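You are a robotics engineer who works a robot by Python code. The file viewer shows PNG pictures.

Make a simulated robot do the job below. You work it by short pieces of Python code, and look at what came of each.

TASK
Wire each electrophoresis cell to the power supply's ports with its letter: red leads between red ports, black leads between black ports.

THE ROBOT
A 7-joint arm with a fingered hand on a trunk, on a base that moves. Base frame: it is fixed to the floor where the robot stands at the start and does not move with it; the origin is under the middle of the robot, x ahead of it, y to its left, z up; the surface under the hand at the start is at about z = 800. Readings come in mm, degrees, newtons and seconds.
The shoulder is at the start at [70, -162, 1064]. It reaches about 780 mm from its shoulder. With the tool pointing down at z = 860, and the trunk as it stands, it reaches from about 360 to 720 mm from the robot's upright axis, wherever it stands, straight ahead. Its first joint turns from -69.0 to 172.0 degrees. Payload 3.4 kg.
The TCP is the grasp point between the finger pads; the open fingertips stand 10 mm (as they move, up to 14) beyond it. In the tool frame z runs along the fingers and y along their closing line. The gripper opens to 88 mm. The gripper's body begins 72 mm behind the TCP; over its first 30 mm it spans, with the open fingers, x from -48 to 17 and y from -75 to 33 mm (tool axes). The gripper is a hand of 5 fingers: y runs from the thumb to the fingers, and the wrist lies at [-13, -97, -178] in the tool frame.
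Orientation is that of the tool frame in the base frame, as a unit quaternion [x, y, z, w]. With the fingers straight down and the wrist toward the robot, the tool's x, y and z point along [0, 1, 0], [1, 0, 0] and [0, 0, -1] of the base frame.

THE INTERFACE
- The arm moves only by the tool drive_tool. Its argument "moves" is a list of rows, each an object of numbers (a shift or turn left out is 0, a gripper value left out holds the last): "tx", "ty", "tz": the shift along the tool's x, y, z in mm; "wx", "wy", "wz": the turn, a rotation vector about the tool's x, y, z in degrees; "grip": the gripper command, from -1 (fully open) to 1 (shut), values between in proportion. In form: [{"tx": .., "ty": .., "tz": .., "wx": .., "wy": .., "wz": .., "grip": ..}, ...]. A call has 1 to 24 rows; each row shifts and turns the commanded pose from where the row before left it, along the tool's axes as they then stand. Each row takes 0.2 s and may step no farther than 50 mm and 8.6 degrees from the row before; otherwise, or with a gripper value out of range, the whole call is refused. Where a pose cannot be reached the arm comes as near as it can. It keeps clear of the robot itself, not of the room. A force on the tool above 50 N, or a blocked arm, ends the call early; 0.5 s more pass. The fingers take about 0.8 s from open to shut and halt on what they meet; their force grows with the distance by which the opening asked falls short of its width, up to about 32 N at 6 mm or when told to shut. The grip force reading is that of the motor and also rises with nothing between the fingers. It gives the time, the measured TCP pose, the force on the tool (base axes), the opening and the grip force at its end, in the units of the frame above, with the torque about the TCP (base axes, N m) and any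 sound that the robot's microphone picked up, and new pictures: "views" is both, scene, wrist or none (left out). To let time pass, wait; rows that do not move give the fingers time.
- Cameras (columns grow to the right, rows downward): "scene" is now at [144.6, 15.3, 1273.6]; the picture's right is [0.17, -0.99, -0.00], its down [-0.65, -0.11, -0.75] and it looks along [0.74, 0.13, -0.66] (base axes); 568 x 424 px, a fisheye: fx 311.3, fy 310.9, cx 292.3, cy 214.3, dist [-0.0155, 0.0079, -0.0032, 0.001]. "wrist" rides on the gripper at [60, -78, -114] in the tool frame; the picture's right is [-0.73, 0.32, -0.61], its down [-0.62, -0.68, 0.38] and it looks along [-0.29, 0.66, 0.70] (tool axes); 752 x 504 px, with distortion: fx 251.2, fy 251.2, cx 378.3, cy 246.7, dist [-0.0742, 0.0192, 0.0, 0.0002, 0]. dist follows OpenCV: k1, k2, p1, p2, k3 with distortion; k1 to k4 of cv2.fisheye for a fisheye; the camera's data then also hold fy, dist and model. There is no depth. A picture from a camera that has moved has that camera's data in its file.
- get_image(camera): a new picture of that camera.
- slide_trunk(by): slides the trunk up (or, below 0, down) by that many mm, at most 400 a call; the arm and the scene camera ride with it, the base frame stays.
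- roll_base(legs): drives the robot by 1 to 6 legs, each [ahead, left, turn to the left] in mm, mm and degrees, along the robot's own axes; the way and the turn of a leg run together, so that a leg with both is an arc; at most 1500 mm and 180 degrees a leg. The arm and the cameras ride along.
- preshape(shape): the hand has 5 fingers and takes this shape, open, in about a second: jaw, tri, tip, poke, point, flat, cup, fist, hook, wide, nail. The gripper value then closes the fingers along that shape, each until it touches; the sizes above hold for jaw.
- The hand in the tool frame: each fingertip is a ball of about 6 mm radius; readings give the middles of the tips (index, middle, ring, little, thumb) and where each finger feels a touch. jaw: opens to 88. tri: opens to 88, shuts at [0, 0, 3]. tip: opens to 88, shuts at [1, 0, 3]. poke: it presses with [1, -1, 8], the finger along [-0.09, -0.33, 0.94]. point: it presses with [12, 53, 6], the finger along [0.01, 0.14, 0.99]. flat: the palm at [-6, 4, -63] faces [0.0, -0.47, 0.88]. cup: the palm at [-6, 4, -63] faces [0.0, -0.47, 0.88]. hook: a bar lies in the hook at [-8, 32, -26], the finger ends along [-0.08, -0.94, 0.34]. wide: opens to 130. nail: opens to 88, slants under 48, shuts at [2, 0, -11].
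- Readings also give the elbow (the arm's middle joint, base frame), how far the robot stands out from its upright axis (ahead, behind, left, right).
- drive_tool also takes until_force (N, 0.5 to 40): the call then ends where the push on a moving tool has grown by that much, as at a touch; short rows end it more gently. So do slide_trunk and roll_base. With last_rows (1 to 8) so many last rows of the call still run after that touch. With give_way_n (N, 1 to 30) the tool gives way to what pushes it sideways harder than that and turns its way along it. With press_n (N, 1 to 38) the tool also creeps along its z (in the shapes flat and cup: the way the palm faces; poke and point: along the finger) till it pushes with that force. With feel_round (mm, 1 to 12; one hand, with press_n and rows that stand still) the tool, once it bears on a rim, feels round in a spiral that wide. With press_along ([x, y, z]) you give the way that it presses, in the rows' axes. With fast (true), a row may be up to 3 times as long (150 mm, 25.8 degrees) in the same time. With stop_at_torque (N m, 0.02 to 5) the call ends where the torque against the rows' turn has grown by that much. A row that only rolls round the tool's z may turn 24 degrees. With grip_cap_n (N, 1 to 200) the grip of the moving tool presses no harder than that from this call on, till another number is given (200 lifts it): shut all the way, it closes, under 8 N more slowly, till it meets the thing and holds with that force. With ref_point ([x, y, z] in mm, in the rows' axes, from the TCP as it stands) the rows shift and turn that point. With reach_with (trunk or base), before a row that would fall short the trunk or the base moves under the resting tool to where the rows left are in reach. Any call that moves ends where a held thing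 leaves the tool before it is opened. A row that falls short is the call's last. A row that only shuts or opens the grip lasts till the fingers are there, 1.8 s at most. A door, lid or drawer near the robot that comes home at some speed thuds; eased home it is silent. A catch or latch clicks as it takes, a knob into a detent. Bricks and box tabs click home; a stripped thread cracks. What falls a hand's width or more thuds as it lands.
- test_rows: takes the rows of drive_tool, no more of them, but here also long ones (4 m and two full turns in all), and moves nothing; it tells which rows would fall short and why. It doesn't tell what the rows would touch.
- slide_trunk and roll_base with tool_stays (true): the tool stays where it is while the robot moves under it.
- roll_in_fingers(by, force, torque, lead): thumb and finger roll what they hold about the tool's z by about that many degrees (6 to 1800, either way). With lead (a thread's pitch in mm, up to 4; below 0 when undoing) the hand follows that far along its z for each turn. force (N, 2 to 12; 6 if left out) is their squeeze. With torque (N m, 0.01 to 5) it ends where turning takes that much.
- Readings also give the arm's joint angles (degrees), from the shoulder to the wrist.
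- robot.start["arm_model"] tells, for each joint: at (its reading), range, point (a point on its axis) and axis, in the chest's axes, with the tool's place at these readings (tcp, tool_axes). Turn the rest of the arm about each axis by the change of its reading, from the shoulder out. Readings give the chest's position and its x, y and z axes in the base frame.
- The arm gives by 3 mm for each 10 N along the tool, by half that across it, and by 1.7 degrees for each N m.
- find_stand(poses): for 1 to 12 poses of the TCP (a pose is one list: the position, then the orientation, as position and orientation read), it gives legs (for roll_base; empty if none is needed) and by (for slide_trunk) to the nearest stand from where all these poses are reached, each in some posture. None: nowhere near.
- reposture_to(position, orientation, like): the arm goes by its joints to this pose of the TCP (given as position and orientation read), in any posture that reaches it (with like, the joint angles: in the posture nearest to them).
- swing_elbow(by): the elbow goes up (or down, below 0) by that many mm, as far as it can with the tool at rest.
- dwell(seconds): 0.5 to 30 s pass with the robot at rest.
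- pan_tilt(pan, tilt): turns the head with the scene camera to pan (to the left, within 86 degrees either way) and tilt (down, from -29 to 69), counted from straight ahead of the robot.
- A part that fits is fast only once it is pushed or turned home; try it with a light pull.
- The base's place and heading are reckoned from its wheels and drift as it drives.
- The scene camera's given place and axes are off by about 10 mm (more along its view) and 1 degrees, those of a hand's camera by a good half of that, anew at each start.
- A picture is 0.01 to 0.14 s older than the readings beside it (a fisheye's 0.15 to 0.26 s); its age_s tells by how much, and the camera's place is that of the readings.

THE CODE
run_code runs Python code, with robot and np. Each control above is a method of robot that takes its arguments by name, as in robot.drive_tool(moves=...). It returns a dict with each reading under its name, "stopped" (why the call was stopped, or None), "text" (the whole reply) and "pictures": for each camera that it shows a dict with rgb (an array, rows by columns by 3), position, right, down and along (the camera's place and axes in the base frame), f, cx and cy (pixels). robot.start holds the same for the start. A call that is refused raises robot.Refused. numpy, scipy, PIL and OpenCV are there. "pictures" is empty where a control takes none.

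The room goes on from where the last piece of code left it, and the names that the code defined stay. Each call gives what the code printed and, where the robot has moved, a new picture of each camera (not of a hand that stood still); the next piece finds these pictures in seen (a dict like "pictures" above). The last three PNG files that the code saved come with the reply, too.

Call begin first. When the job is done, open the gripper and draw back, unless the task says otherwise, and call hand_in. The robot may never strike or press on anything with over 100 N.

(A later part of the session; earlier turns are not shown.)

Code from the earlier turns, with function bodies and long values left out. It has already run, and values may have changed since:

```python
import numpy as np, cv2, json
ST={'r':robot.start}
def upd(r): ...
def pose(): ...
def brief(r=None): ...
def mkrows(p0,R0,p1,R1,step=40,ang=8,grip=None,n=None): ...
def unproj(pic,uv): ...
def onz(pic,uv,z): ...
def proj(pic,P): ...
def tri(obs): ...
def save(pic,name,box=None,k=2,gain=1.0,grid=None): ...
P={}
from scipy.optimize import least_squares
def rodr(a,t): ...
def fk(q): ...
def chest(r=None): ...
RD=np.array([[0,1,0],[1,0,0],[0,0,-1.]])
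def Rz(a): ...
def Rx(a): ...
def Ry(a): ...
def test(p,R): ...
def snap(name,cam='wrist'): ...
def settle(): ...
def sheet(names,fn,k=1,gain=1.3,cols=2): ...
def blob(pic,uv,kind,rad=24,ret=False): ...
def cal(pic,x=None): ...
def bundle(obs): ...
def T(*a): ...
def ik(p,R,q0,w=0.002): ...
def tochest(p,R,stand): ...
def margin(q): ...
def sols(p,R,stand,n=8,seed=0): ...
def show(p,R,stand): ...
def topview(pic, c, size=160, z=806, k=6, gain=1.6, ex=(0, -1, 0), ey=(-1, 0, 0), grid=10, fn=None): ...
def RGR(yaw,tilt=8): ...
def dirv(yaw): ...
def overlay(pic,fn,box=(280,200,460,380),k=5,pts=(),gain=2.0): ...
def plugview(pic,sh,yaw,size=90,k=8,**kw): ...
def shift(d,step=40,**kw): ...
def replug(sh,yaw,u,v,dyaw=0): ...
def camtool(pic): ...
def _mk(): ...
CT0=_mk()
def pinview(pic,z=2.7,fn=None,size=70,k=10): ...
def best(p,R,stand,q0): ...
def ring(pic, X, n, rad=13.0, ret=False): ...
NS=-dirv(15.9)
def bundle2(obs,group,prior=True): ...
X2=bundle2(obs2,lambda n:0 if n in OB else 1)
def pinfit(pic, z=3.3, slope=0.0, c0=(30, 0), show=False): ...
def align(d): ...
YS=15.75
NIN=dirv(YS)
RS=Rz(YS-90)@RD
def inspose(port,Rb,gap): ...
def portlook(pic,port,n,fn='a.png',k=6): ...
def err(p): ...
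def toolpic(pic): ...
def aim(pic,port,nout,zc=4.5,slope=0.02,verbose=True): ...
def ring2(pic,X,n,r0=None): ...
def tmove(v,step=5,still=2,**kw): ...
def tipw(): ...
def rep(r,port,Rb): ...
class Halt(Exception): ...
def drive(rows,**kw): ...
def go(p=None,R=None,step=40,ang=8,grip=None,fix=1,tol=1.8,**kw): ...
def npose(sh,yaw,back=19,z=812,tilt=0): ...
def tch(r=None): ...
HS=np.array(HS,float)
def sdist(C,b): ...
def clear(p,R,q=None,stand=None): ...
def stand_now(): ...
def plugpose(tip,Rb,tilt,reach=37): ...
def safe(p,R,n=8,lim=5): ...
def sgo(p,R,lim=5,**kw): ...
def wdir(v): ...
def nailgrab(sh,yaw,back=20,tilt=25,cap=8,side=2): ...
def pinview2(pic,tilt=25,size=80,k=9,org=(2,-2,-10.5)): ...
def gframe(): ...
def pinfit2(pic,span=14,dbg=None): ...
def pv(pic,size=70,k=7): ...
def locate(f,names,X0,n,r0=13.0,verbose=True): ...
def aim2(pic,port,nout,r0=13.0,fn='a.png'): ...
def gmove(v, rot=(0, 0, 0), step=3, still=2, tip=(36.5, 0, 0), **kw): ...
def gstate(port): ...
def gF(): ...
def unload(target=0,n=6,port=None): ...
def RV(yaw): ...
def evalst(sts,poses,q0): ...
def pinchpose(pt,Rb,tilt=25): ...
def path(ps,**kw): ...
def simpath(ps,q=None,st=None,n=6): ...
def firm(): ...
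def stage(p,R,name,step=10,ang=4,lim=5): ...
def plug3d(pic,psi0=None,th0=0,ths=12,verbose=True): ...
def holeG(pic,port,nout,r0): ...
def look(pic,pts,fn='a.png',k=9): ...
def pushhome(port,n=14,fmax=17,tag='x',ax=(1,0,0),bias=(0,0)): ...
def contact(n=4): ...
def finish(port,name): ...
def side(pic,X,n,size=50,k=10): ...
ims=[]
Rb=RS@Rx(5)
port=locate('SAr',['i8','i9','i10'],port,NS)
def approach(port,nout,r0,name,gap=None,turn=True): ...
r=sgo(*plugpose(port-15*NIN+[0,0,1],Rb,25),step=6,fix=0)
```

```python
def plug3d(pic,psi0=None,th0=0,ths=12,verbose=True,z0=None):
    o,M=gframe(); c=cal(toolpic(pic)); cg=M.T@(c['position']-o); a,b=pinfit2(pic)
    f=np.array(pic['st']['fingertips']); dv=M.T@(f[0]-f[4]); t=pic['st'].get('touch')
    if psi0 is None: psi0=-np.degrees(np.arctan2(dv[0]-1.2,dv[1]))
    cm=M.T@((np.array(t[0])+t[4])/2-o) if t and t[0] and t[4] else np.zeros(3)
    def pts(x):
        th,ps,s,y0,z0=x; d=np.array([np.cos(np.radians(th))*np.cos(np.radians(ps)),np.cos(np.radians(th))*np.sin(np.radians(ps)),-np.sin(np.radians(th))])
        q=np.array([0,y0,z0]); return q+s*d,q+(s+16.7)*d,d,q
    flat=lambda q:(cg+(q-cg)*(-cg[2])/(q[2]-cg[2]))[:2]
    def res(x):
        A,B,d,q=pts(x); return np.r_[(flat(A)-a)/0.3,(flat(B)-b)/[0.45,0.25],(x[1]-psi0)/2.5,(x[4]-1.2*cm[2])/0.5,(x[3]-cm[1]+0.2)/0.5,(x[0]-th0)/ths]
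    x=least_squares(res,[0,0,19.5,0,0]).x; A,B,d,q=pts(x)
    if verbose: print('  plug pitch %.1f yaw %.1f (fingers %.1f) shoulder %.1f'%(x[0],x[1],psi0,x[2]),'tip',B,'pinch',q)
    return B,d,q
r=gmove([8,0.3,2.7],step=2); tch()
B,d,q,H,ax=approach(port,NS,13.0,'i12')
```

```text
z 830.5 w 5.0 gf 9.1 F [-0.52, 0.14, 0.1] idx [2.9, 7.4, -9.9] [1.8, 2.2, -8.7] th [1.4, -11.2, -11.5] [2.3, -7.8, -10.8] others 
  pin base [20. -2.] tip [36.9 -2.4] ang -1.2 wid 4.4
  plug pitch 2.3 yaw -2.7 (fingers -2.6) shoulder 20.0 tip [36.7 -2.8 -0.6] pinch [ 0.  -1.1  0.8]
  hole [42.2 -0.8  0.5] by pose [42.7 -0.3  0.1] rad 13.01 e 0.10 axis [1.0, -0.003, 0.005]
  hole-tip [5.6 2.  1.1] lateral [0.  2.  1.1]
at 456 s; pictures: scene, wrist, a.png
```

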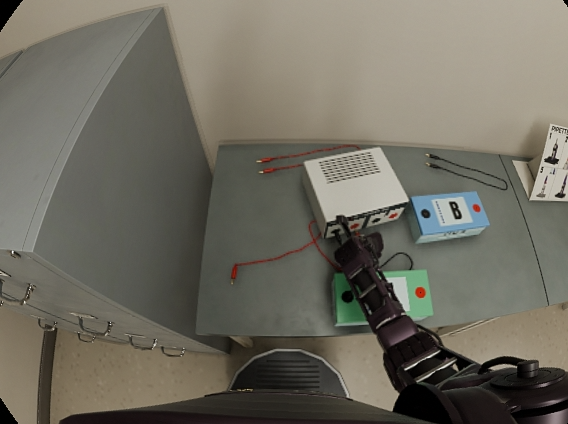

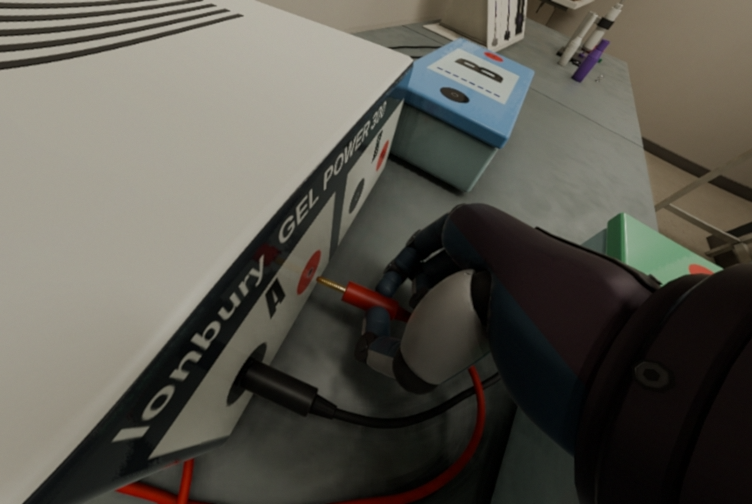

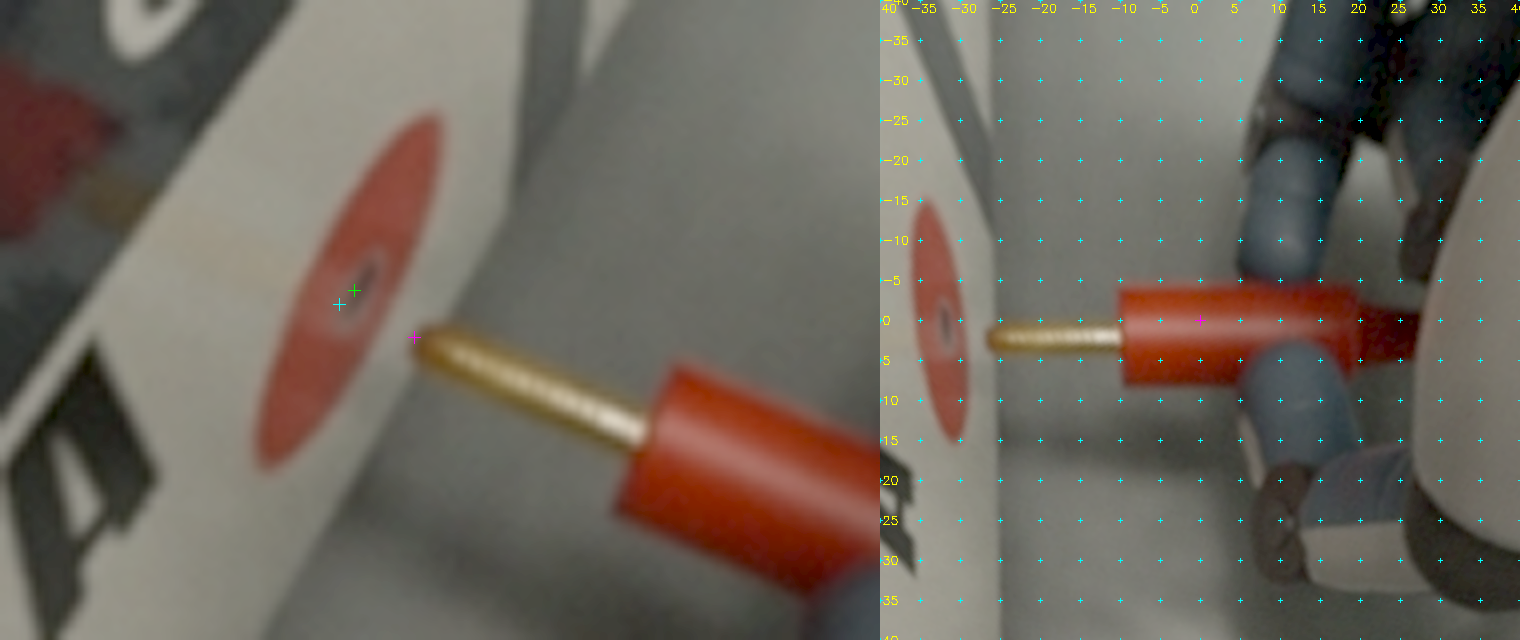

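```python
r=gmove([1,1.6,0.6],step=1.5)
r=gmove([10,0,0],step=1,still=0,until_force=2.5); r=drive([{},{},{}]); gstate(port); pic=snap('i13'); H,ax=holeG(pic,port,NS,13.0)
save(np.hstack([look(pic,[H,np.array([20,0,0.])],None,k=8),pv(pic,80,8)]),'a.png',k=1)
```

```text
[stop] stopped in row 8: the force on the tool changed by as much as was asked; the commanded pose now lies on the row's line, as far along as the tool got
  depth(pose) -2.2 F(along,across,down) [-0.3  0.1 -0.1] gf 8.9 w 3.9 [[1.8, 3.4, -8.6], [1.3, -7.1, -7.4]] []
  hole [36.6 -4.2 -2. ] by pose [38.7 -4.  -2.6] rad 12.77 e 0.10 axis [1.0, -0.001, 0.005]
at 460 s; pictures: scene, wrist, a.png
```

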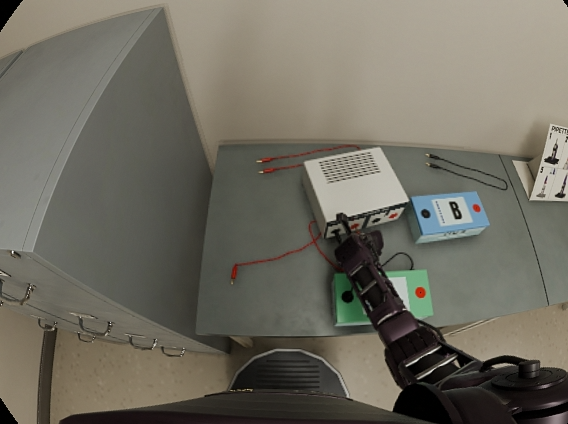

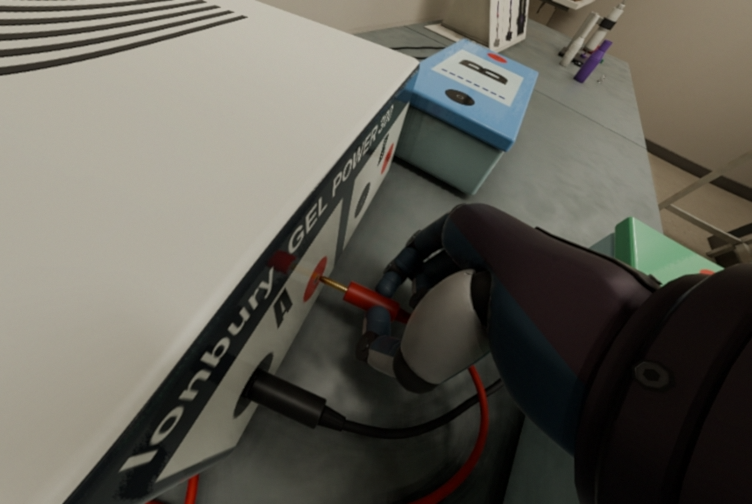

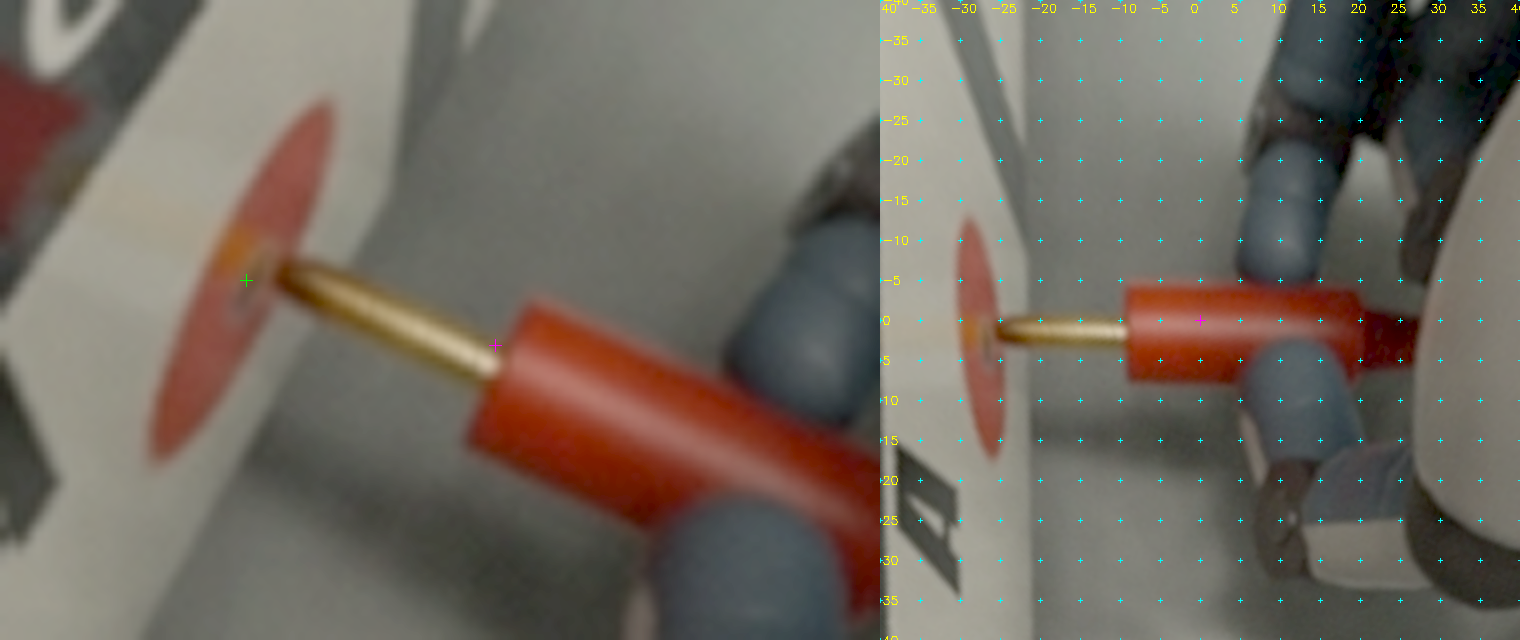

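```python
r=drive([{'grip':1},{}],grip_cap_n=14)
r=gmove([-1,-2.6,-1.8],step=1,still=3); tch()
B,d,q,H,ax=approach(port,NS,13.0,'i14')
```

```text
z 831.4 w 4.0 gf 6.6 F [0.08, -0.12, 0.03] idx [3.0, 6.8, -8.4] [3.1, 3.9, -8.0] th [1.0, -12.0, -11.7] [2.1, -8.1, -8.7] others 
  pin base [19.6 -2.4] tip [34.8 -1.3] ang 4.2 wid 3.7
  plug pitch 2.1 yaw -0.4 (fingers -6.1) shoulder 19.3 tip [36.  -1.   1.1] pinch [ 0.  -0.7  2.4]
  hole [37.6  0.8  1.5] by pose [39.   1.5  0.8] rad 12.96 e 0.10 axis [1.0, -0.003, 0.005]
  hole-tip [1.6 1.8 0.4] lateral [0.  1.8 0.4]
at 462 s; pictures: scene, wrist, a.png
```

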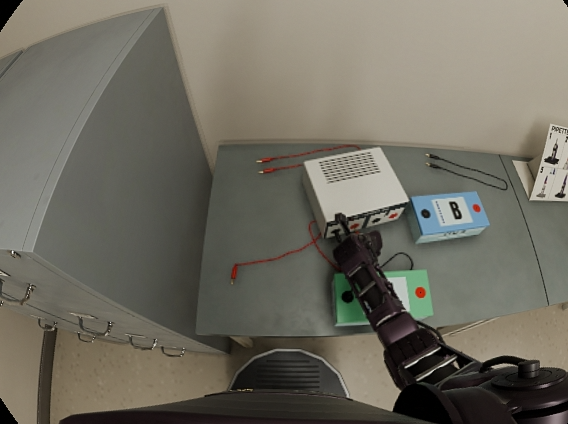

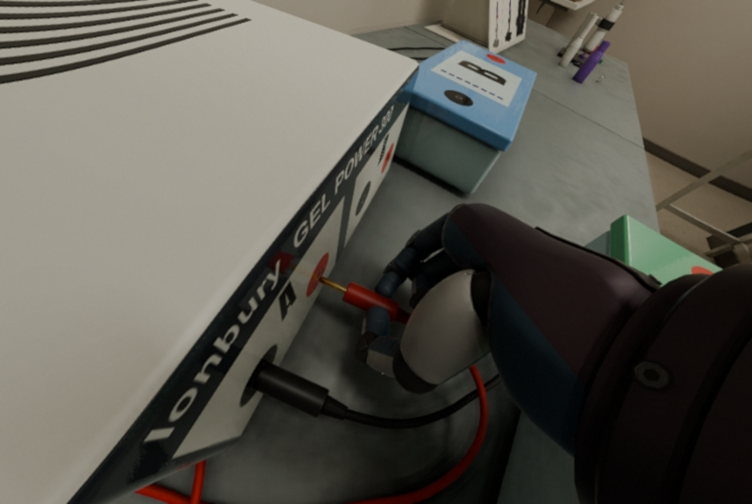

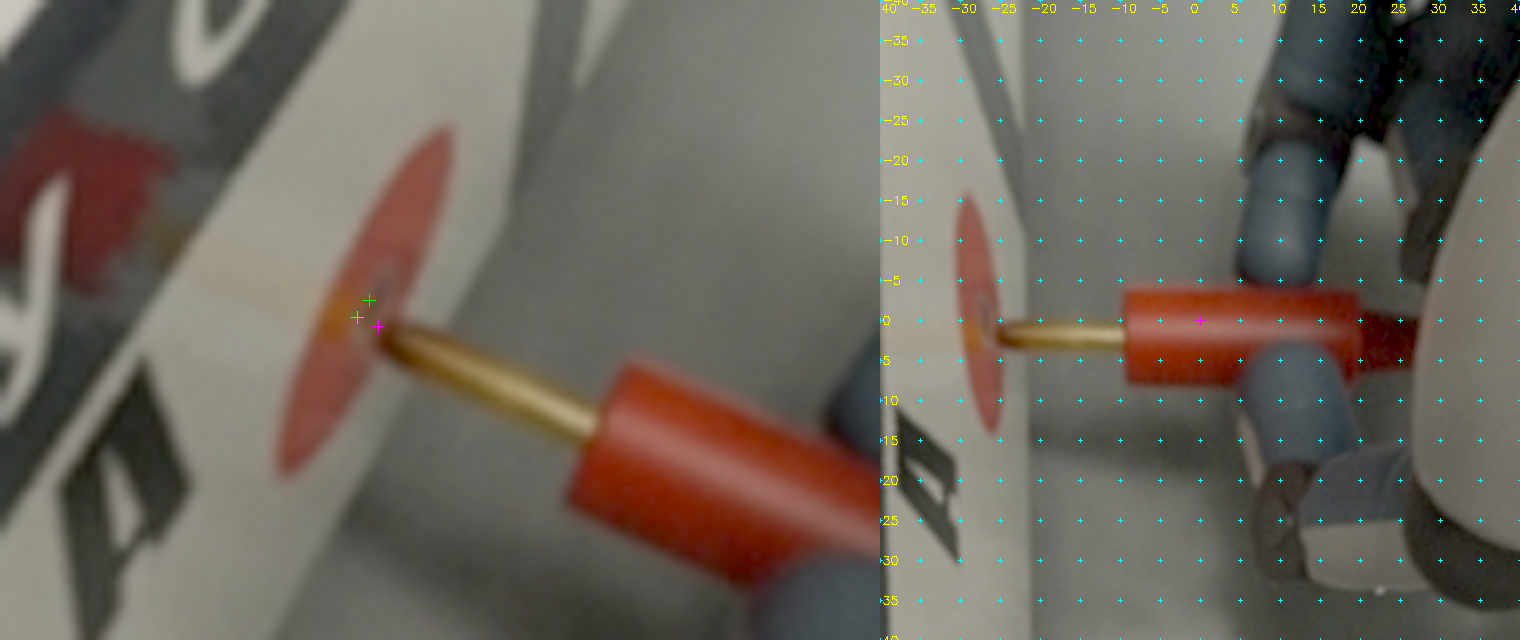

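```python
def feed(port,nout,r0,name,L=7,f=2.0):
    r=gmove([L,0,0],step=0.7,still=0,until_force=f); r=drive([{},{},{}]); gstate(port); pic=snap(name); H,ax=holeG(pic,port,nout,r0)
    save(np.hstack([look(pic,[H,np.array([20,0,0.])],None,k=8),pv(pic,80,8)]),'a.png',k=1); return H
r=gmove([0,0.9,-0.5],step=1,still=3)
H=feed(port,NS,13.0,'i15')
```

```text
[stop] stopped in row 4: the force on the tool changed by as much as was asked; the commanded pose now lies on the row's line, as far along as the tool got
  depth(pose) -1.3 F(along,across,down) [-1.5 -0.1 -0.3] gf 6.4 w 4.1 [[2.0, 3.3, -6.6], [1.6, -7.9, -9.1]] []
  hole [36.2 -1.3  0.8] by pose [37.8  0.  -0.3] rad 12.81 e 0.10 axis [1.0, -0.001, 0.005]
at 465 s; pictures: scene, wrist, a.png
```

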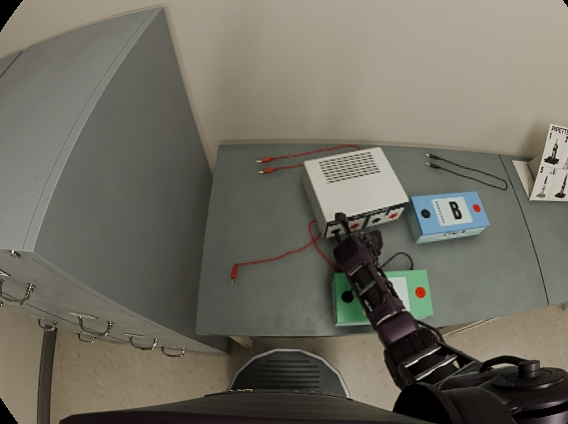

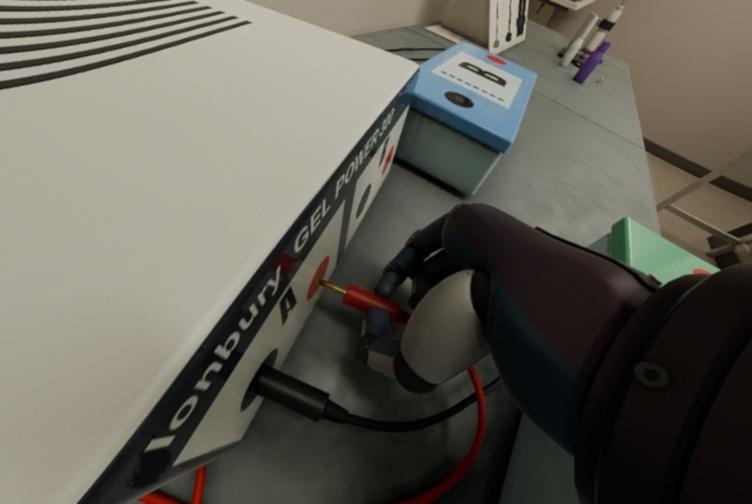

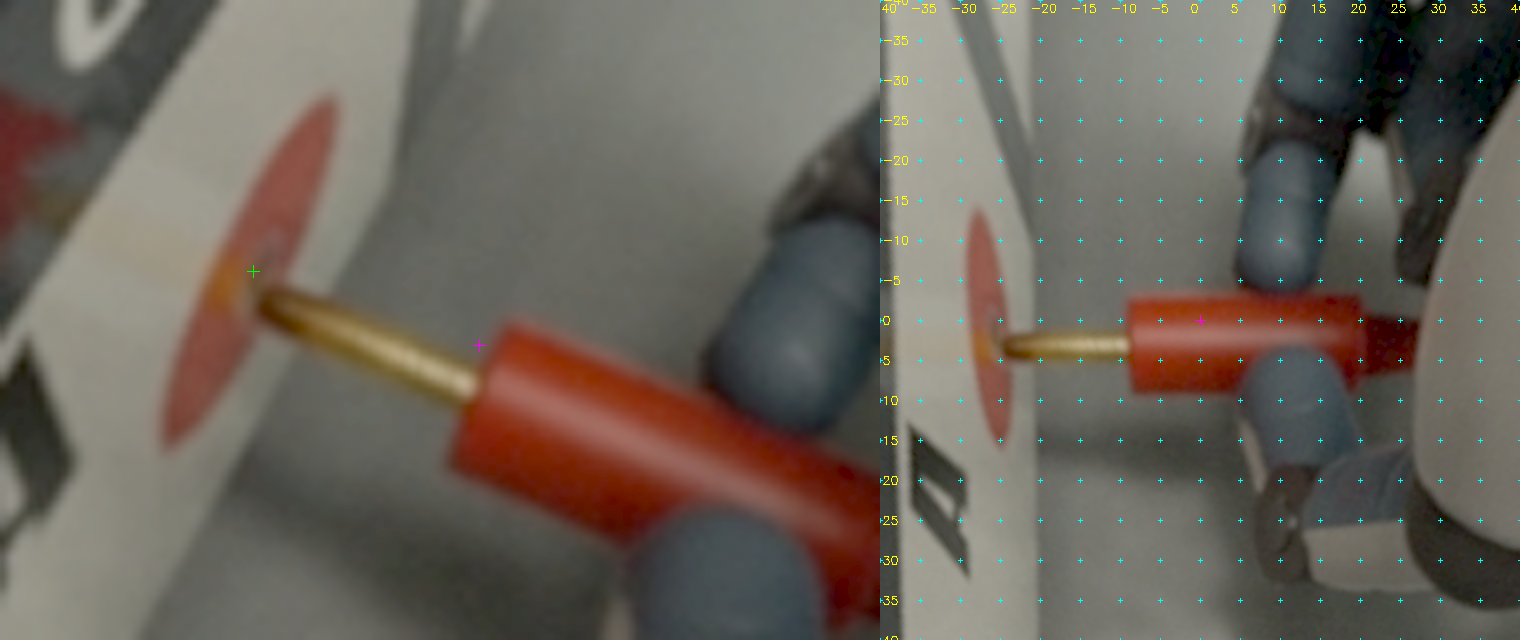

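```python
ims=[]
for i in range(2):
    r=gmove([0.1,0.8,-0.7],step=0.6,still=3); gstate(port); pic=snap('i16_%d'%i); H,ax=holeG(pic,port,NS,13.0); ims.append(look(pic,[H,np.array([28,0,0.])],None,k=7))
save(np.hstack(ims),'a.png',k=1)
```

```text
depth(pose) -1.5 F(along,across,down) [-1.3 -0.2 -0.2] gf 6.5 w 4.5 [[2.1, 3.0, -7.2], [2.2, -7.8, -8.5]] []
  hole [36.9 -2.3  2.6] by pose [38.  -1.3  1.8] rad 12.92 e 0.09 axis [1.0, -0.003, 0.005]
  depth(pose) -1.2 F(along,across,down) [-1.9  0.2 -0.1] gf 7.4 w 4.0 [[2.2, 3.0, -6.0], [-0.2, -8.1, -7.4]] []
  hole [35.8 -3.4  3.3] by pose [37.7 -2.3  2.3] rad 12.90 e 0.09 axis [1.0, -0.003, 0.005]
at 468 s; pictures: scene, wrist, a.png
```

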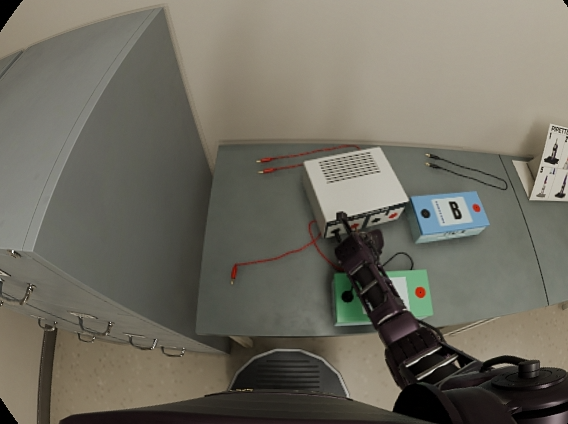

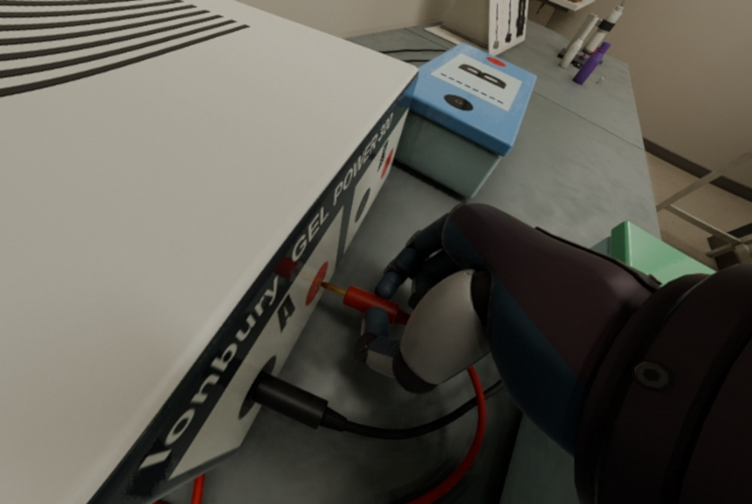

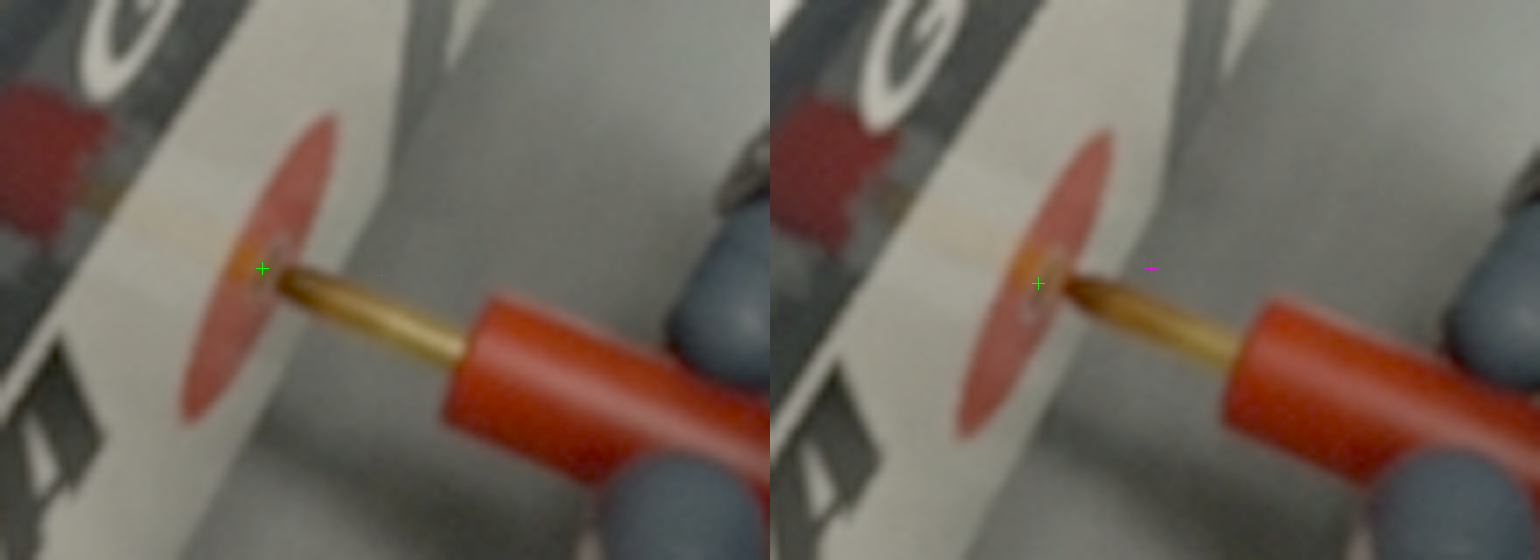

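```python
r=gmove([-1.8,0,0],step=1,still=0); r=gmove([0,-2.2,-3.0],step=1.2,still=3); gstate(port)
B,d,q,H,ax=approach(port,NS,13.0,'i17')
```

```text
depth(pose) -2.2 F(along,across,down) [ 0.  -0.  -0.1] gf 6.0 w 4.7 [[2.2, 3.6, -6.5], [1.3, -8.5, -7.9]] []
  pin base [19.5 -4.3] tip [47.1  0.5] ang 9.9 wid 4.6
  plug pitch 21.6 yaw -4.4 (fingers 0.1) shoulder 23.8 tip [ 37.5  -6.3 -11.1] pinch [ 0.  -3.4  3.9]
  hole [38.  -0.2  5.8] by pose [38.7  2.   4.5] rad 12.92 e 0.10 axis [1.0, -0.003, 0.005]
  hole-tip [ 0.5  6.1 16.9] lateral [-0.1  6.1 16.9]
at 470 s; pictures: scene, wrist, a.png
```

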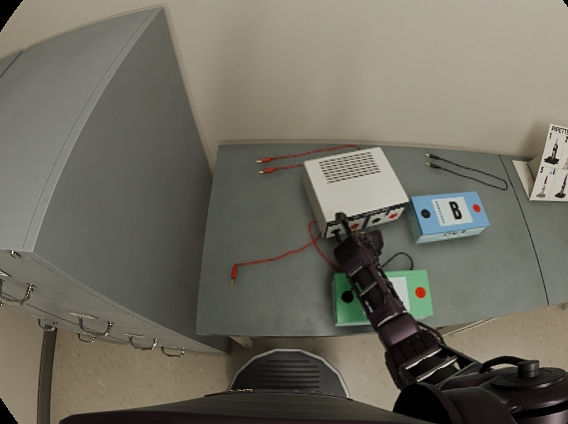

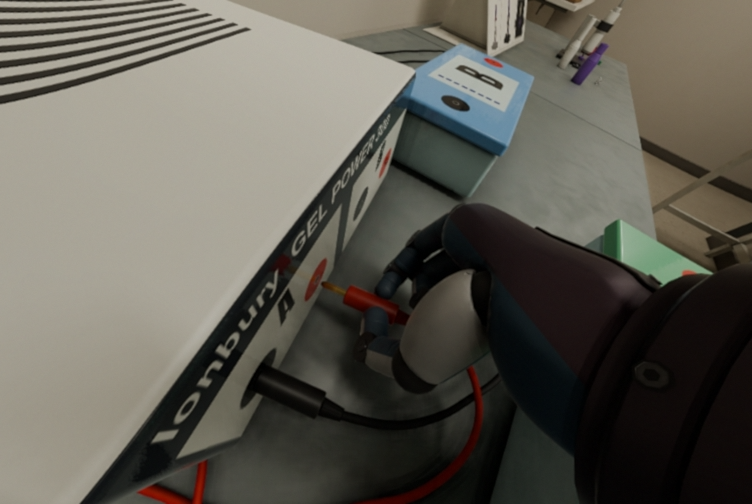

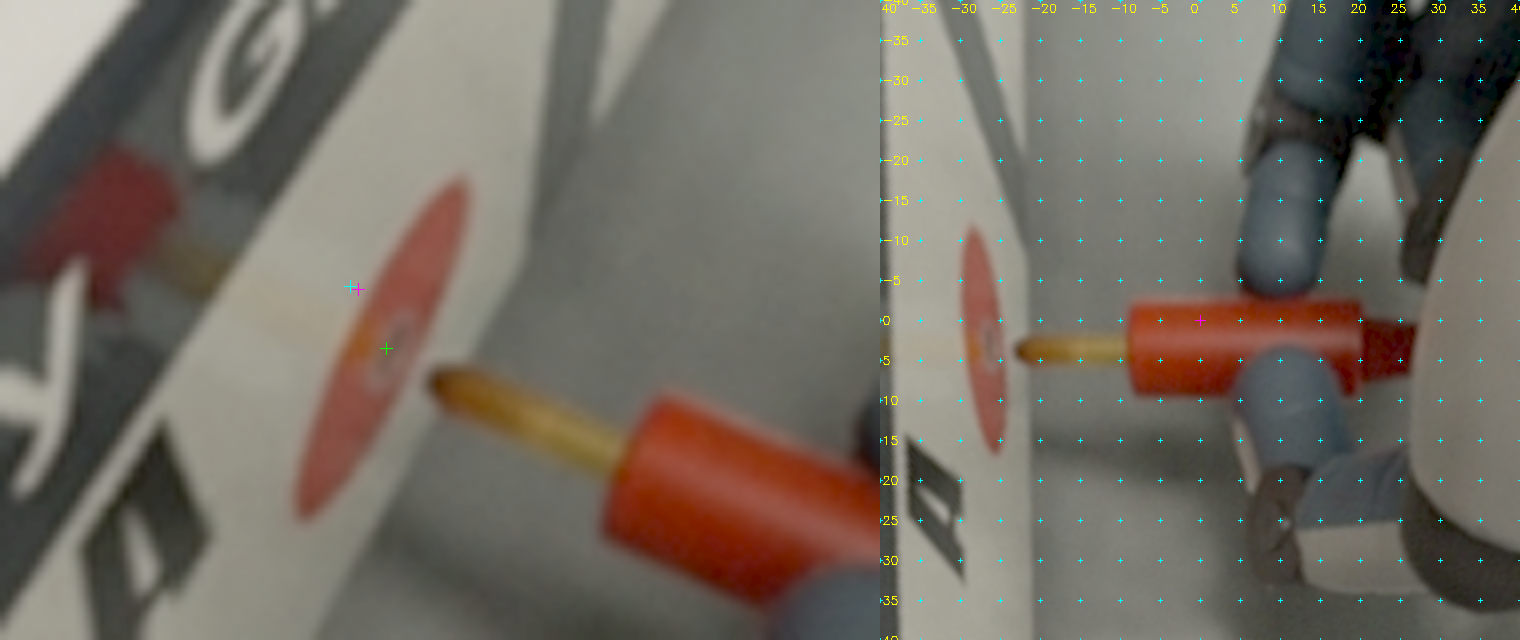

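```python
r=gmove([-6,0,0],step=2,still=0)
p,R=pinchpose([381,-125,828],RS); print(clear(p,R),clear(*pinchpose([381,-125,807],RS)))
r=sgo(p,R,step=4,ang=2,fix=0,lim=0); tch()
r=shift([0,0,-24],step=1.5,until_force=2); tch()
r=drive([{'grip':0.5},{},{}]); tch()
r=shift([0,0,22],step=5); r=settle(); tch()
sh=np.array([381,-125,806.2])+19*NIN; yaw=YS; pic=snap('i18'); save(np.hstack([overlay(pic,None,k=4),plugview(pic,sh,yaw)]),'a.png',k=1)
```

```text
{'A': (14, 16), 'table': (23, 13), 'Akplug': (29, 21)} {'PS': (25, 22), 'A': (1, 19), 'table': (2, 13), 'Akplug': (16, 21)}
at [383.5, -126.7, 816.6] q [11.0, 11.0, -24.0, 61.0, -32.0, -54.0, 123.0] clear {'A': (14, 16), 'Akplug': (29, 21)}
  z 816.6 w 4.1 gf 6.5 F [-0.17, -0.28, -0.33] idx [3.3, 8.4, -10.3] [0.0, 3.4, -5.6] th [1.9, -12.4, -11.0] [-0.9, -7.9, -7.4] others 
  [stop] stopped in row 14: the force on the tool changed by as much as was asked; the commanded pose now lies on the row's line, as far along as the tool got
  z 799.7 w 4.0 gf 7.2 F [0.5, 0.8, 0.9] idx [4.2, 6.1, -10.3] [3.8, 2.9, -6.0] th [2.1, -12.0, -11.9] [2.2, -7.9, -7.4] others 
  z 799.6 w 22.5 gf 0.1 F [0.15, 0.13, 0.56] idx [3.0, 18.3, -10.4] None th [2.6, -17.8, -11.2] None others 
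  z 821.3 w 22.5 gf 0.0 F [0.33, -0.34, -0.04] idx [3.0, 18.3, -10.4] None th [2.6, -17.8, -11.2] None others
at 481 s; pictures: scene, wrist, a.png
```

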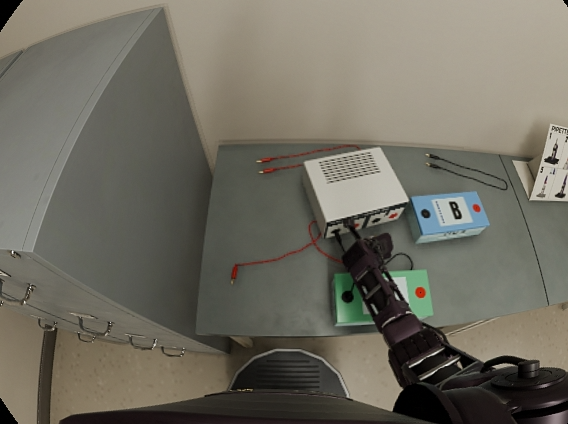

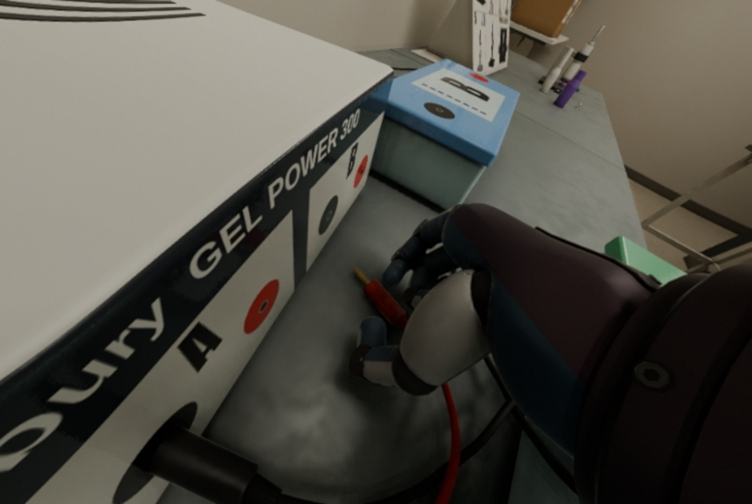

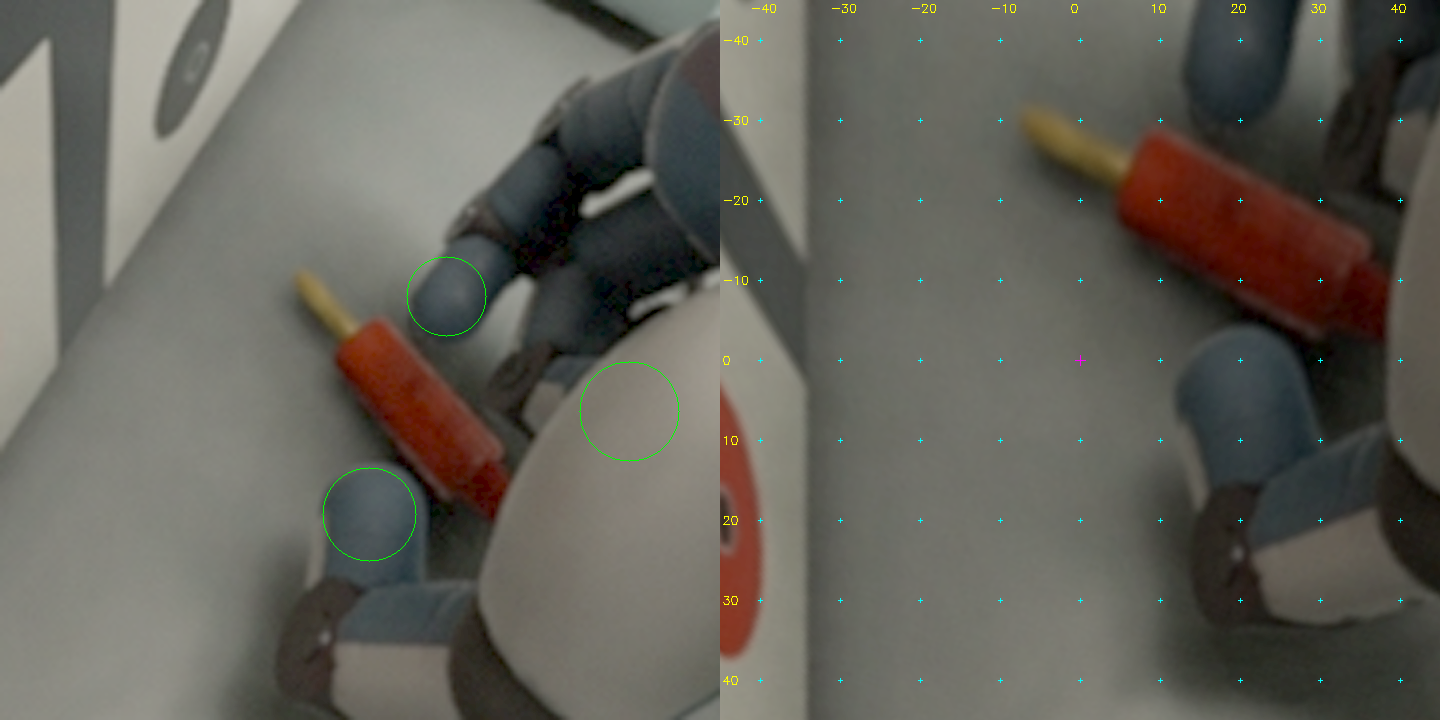

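```python
sh,yaw=replug(sh,yaw,7.5,-23.2,-29.5); print(sh,yaw)
st=stand_now(); qn=np.array(ST['r']['joint angles'])
for yw in (-14,-7,0):
    g=sh-20*dirv(yaw); p,R=pinchpose([g[0],g[1],806.5],Rz(yw-90)@RD); q,m=best(p,R,st,qn); print(yw,round(m),q.round(0),clear(p,R,q,st),'cam',p+R@CT0['position'])
save(P['is7'],'a.png',box=(265,210,345,270),k=12,gain=1.5)
```

```text
[ 398.4 -144.2  806.2] -13.75
-14 20 [ 25.  -3.  -3.  30. -55. -59. 148.] {'PS': (-1, 22), 'A': (11, 17), 'table': (2, 13)} cam [404.4 -68.1 923.5]
-7 23 [ 20.  -0.  -9.  39. -49. -57. 141.] {'PS': (5, 22), 'A': (9, 17), 'table': (2, 13), 'Akplug': (22, 30)} cam [395.5 -65.6 923.5]
0 26 [ 16.   3. -14.  45. -45. -55. 136.] {'PS': (12, 22), 'A': (8, 17), 'table': (2, 13), 'Akplug': (13, 30)} cam [386.4 -64.1 923.5]
at 481 s; pictures: a.png
```

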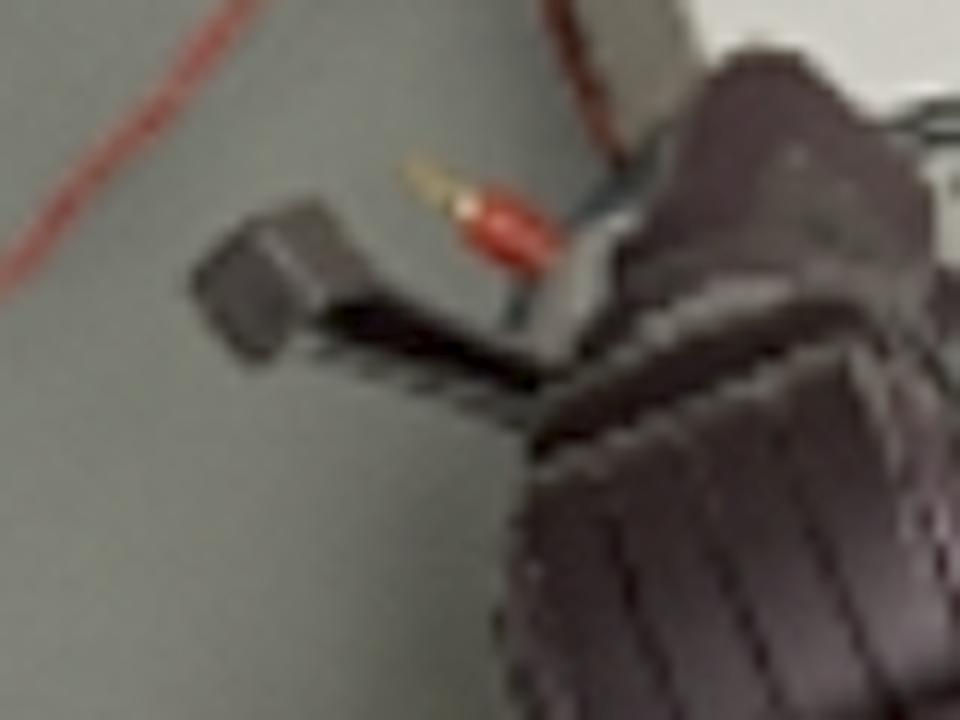

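```python
HS[22,3]=19
yaw=-11
r=sgo(*npose(sh,yaw,back=21,z=835,tilt=25),step=6,ang=3,lim=2); tch()
pic=snap('i19'); save(np.hstack([overlay(pic,None,k=4),plugview(pic,sh,yaw)]),'a.png',k=1)
```

```text
at [381.7, -141.4, 824.2] q [18.0, 2.0, -16.0, 50.0, -40.0, -69.0, 140.0] clear {'A': (16, 12), 'PS': (30, 22)}
  z 824.2 w 22.5 gf 0.0 F [0.14, 0.13, -0.13] idx [3.0, 18.3, -10.4] None th [2.6, -17.8, -11.2] None others
at 484 s; pictures: scene, wrist, a.png
```

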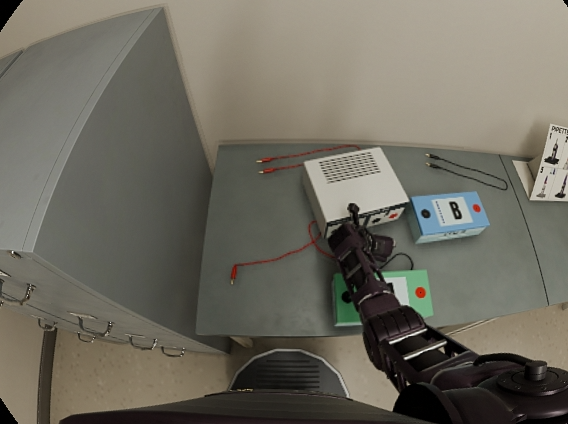

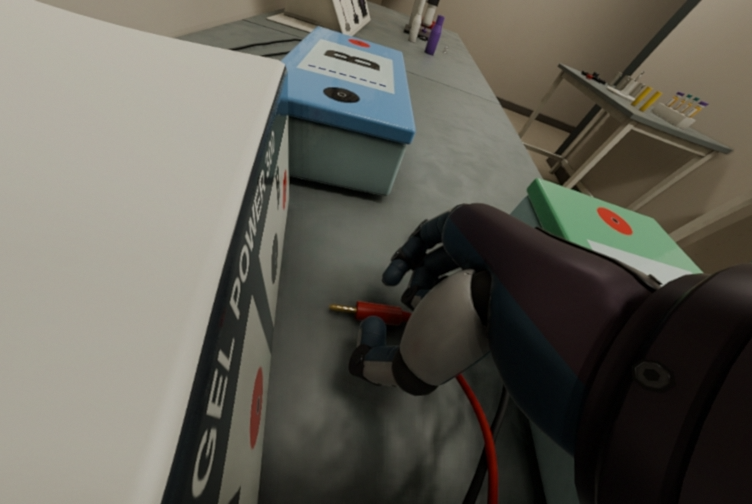

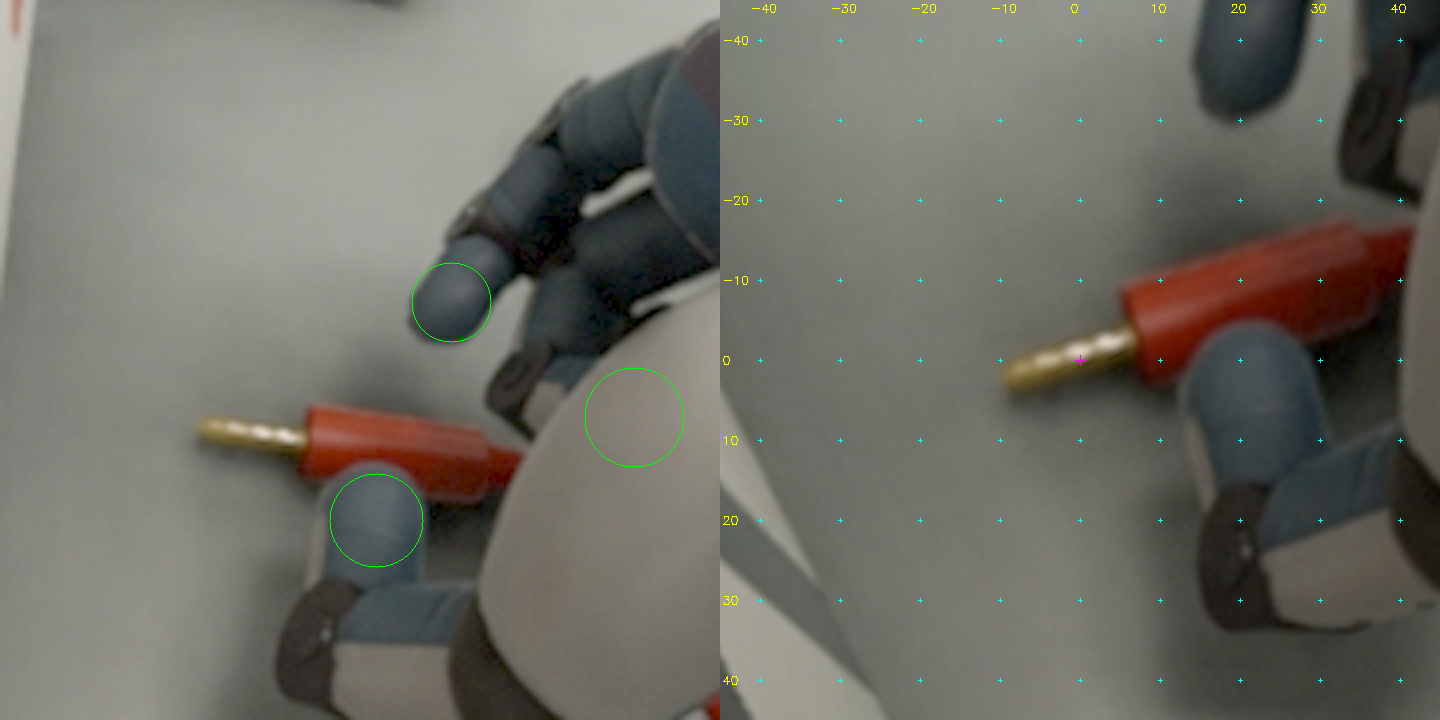

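```python
sh,yaw=replug(sh,yaw,6.5,-3.3,17); print(sh,yaw)
r=sgo(*npose(sh,yaw,back=21,z=826,tilt=25),step=4,ang=3,lim=2); r=upd(robot.dwell(seconds=1.5)); tch()
pic=snap('i20'); save(np.hstack([overlay(pic,None,k=4),plugview(pic,sh,yaw)]),'a.png',k=1)
```

```text
[ 391.4 -146.2  806.2] 6
at [372.9, -147.1, 816.1] q [10.0, 9.0, -19.0, 60.0, -36.0, -58.0, 128.0] clear {'PS': (29, 22), 'A': (6, 16), 'Akplug': (30, 21)}
  z 816.1 w 22.5 gf 0.0 F [0.27, 0.13, -0.26] idx [3.0, 18.3, -10.4] None th [2.6, -17.8, -11.2] None others
at 487 s; pictures: scene, wrist, a.png
```

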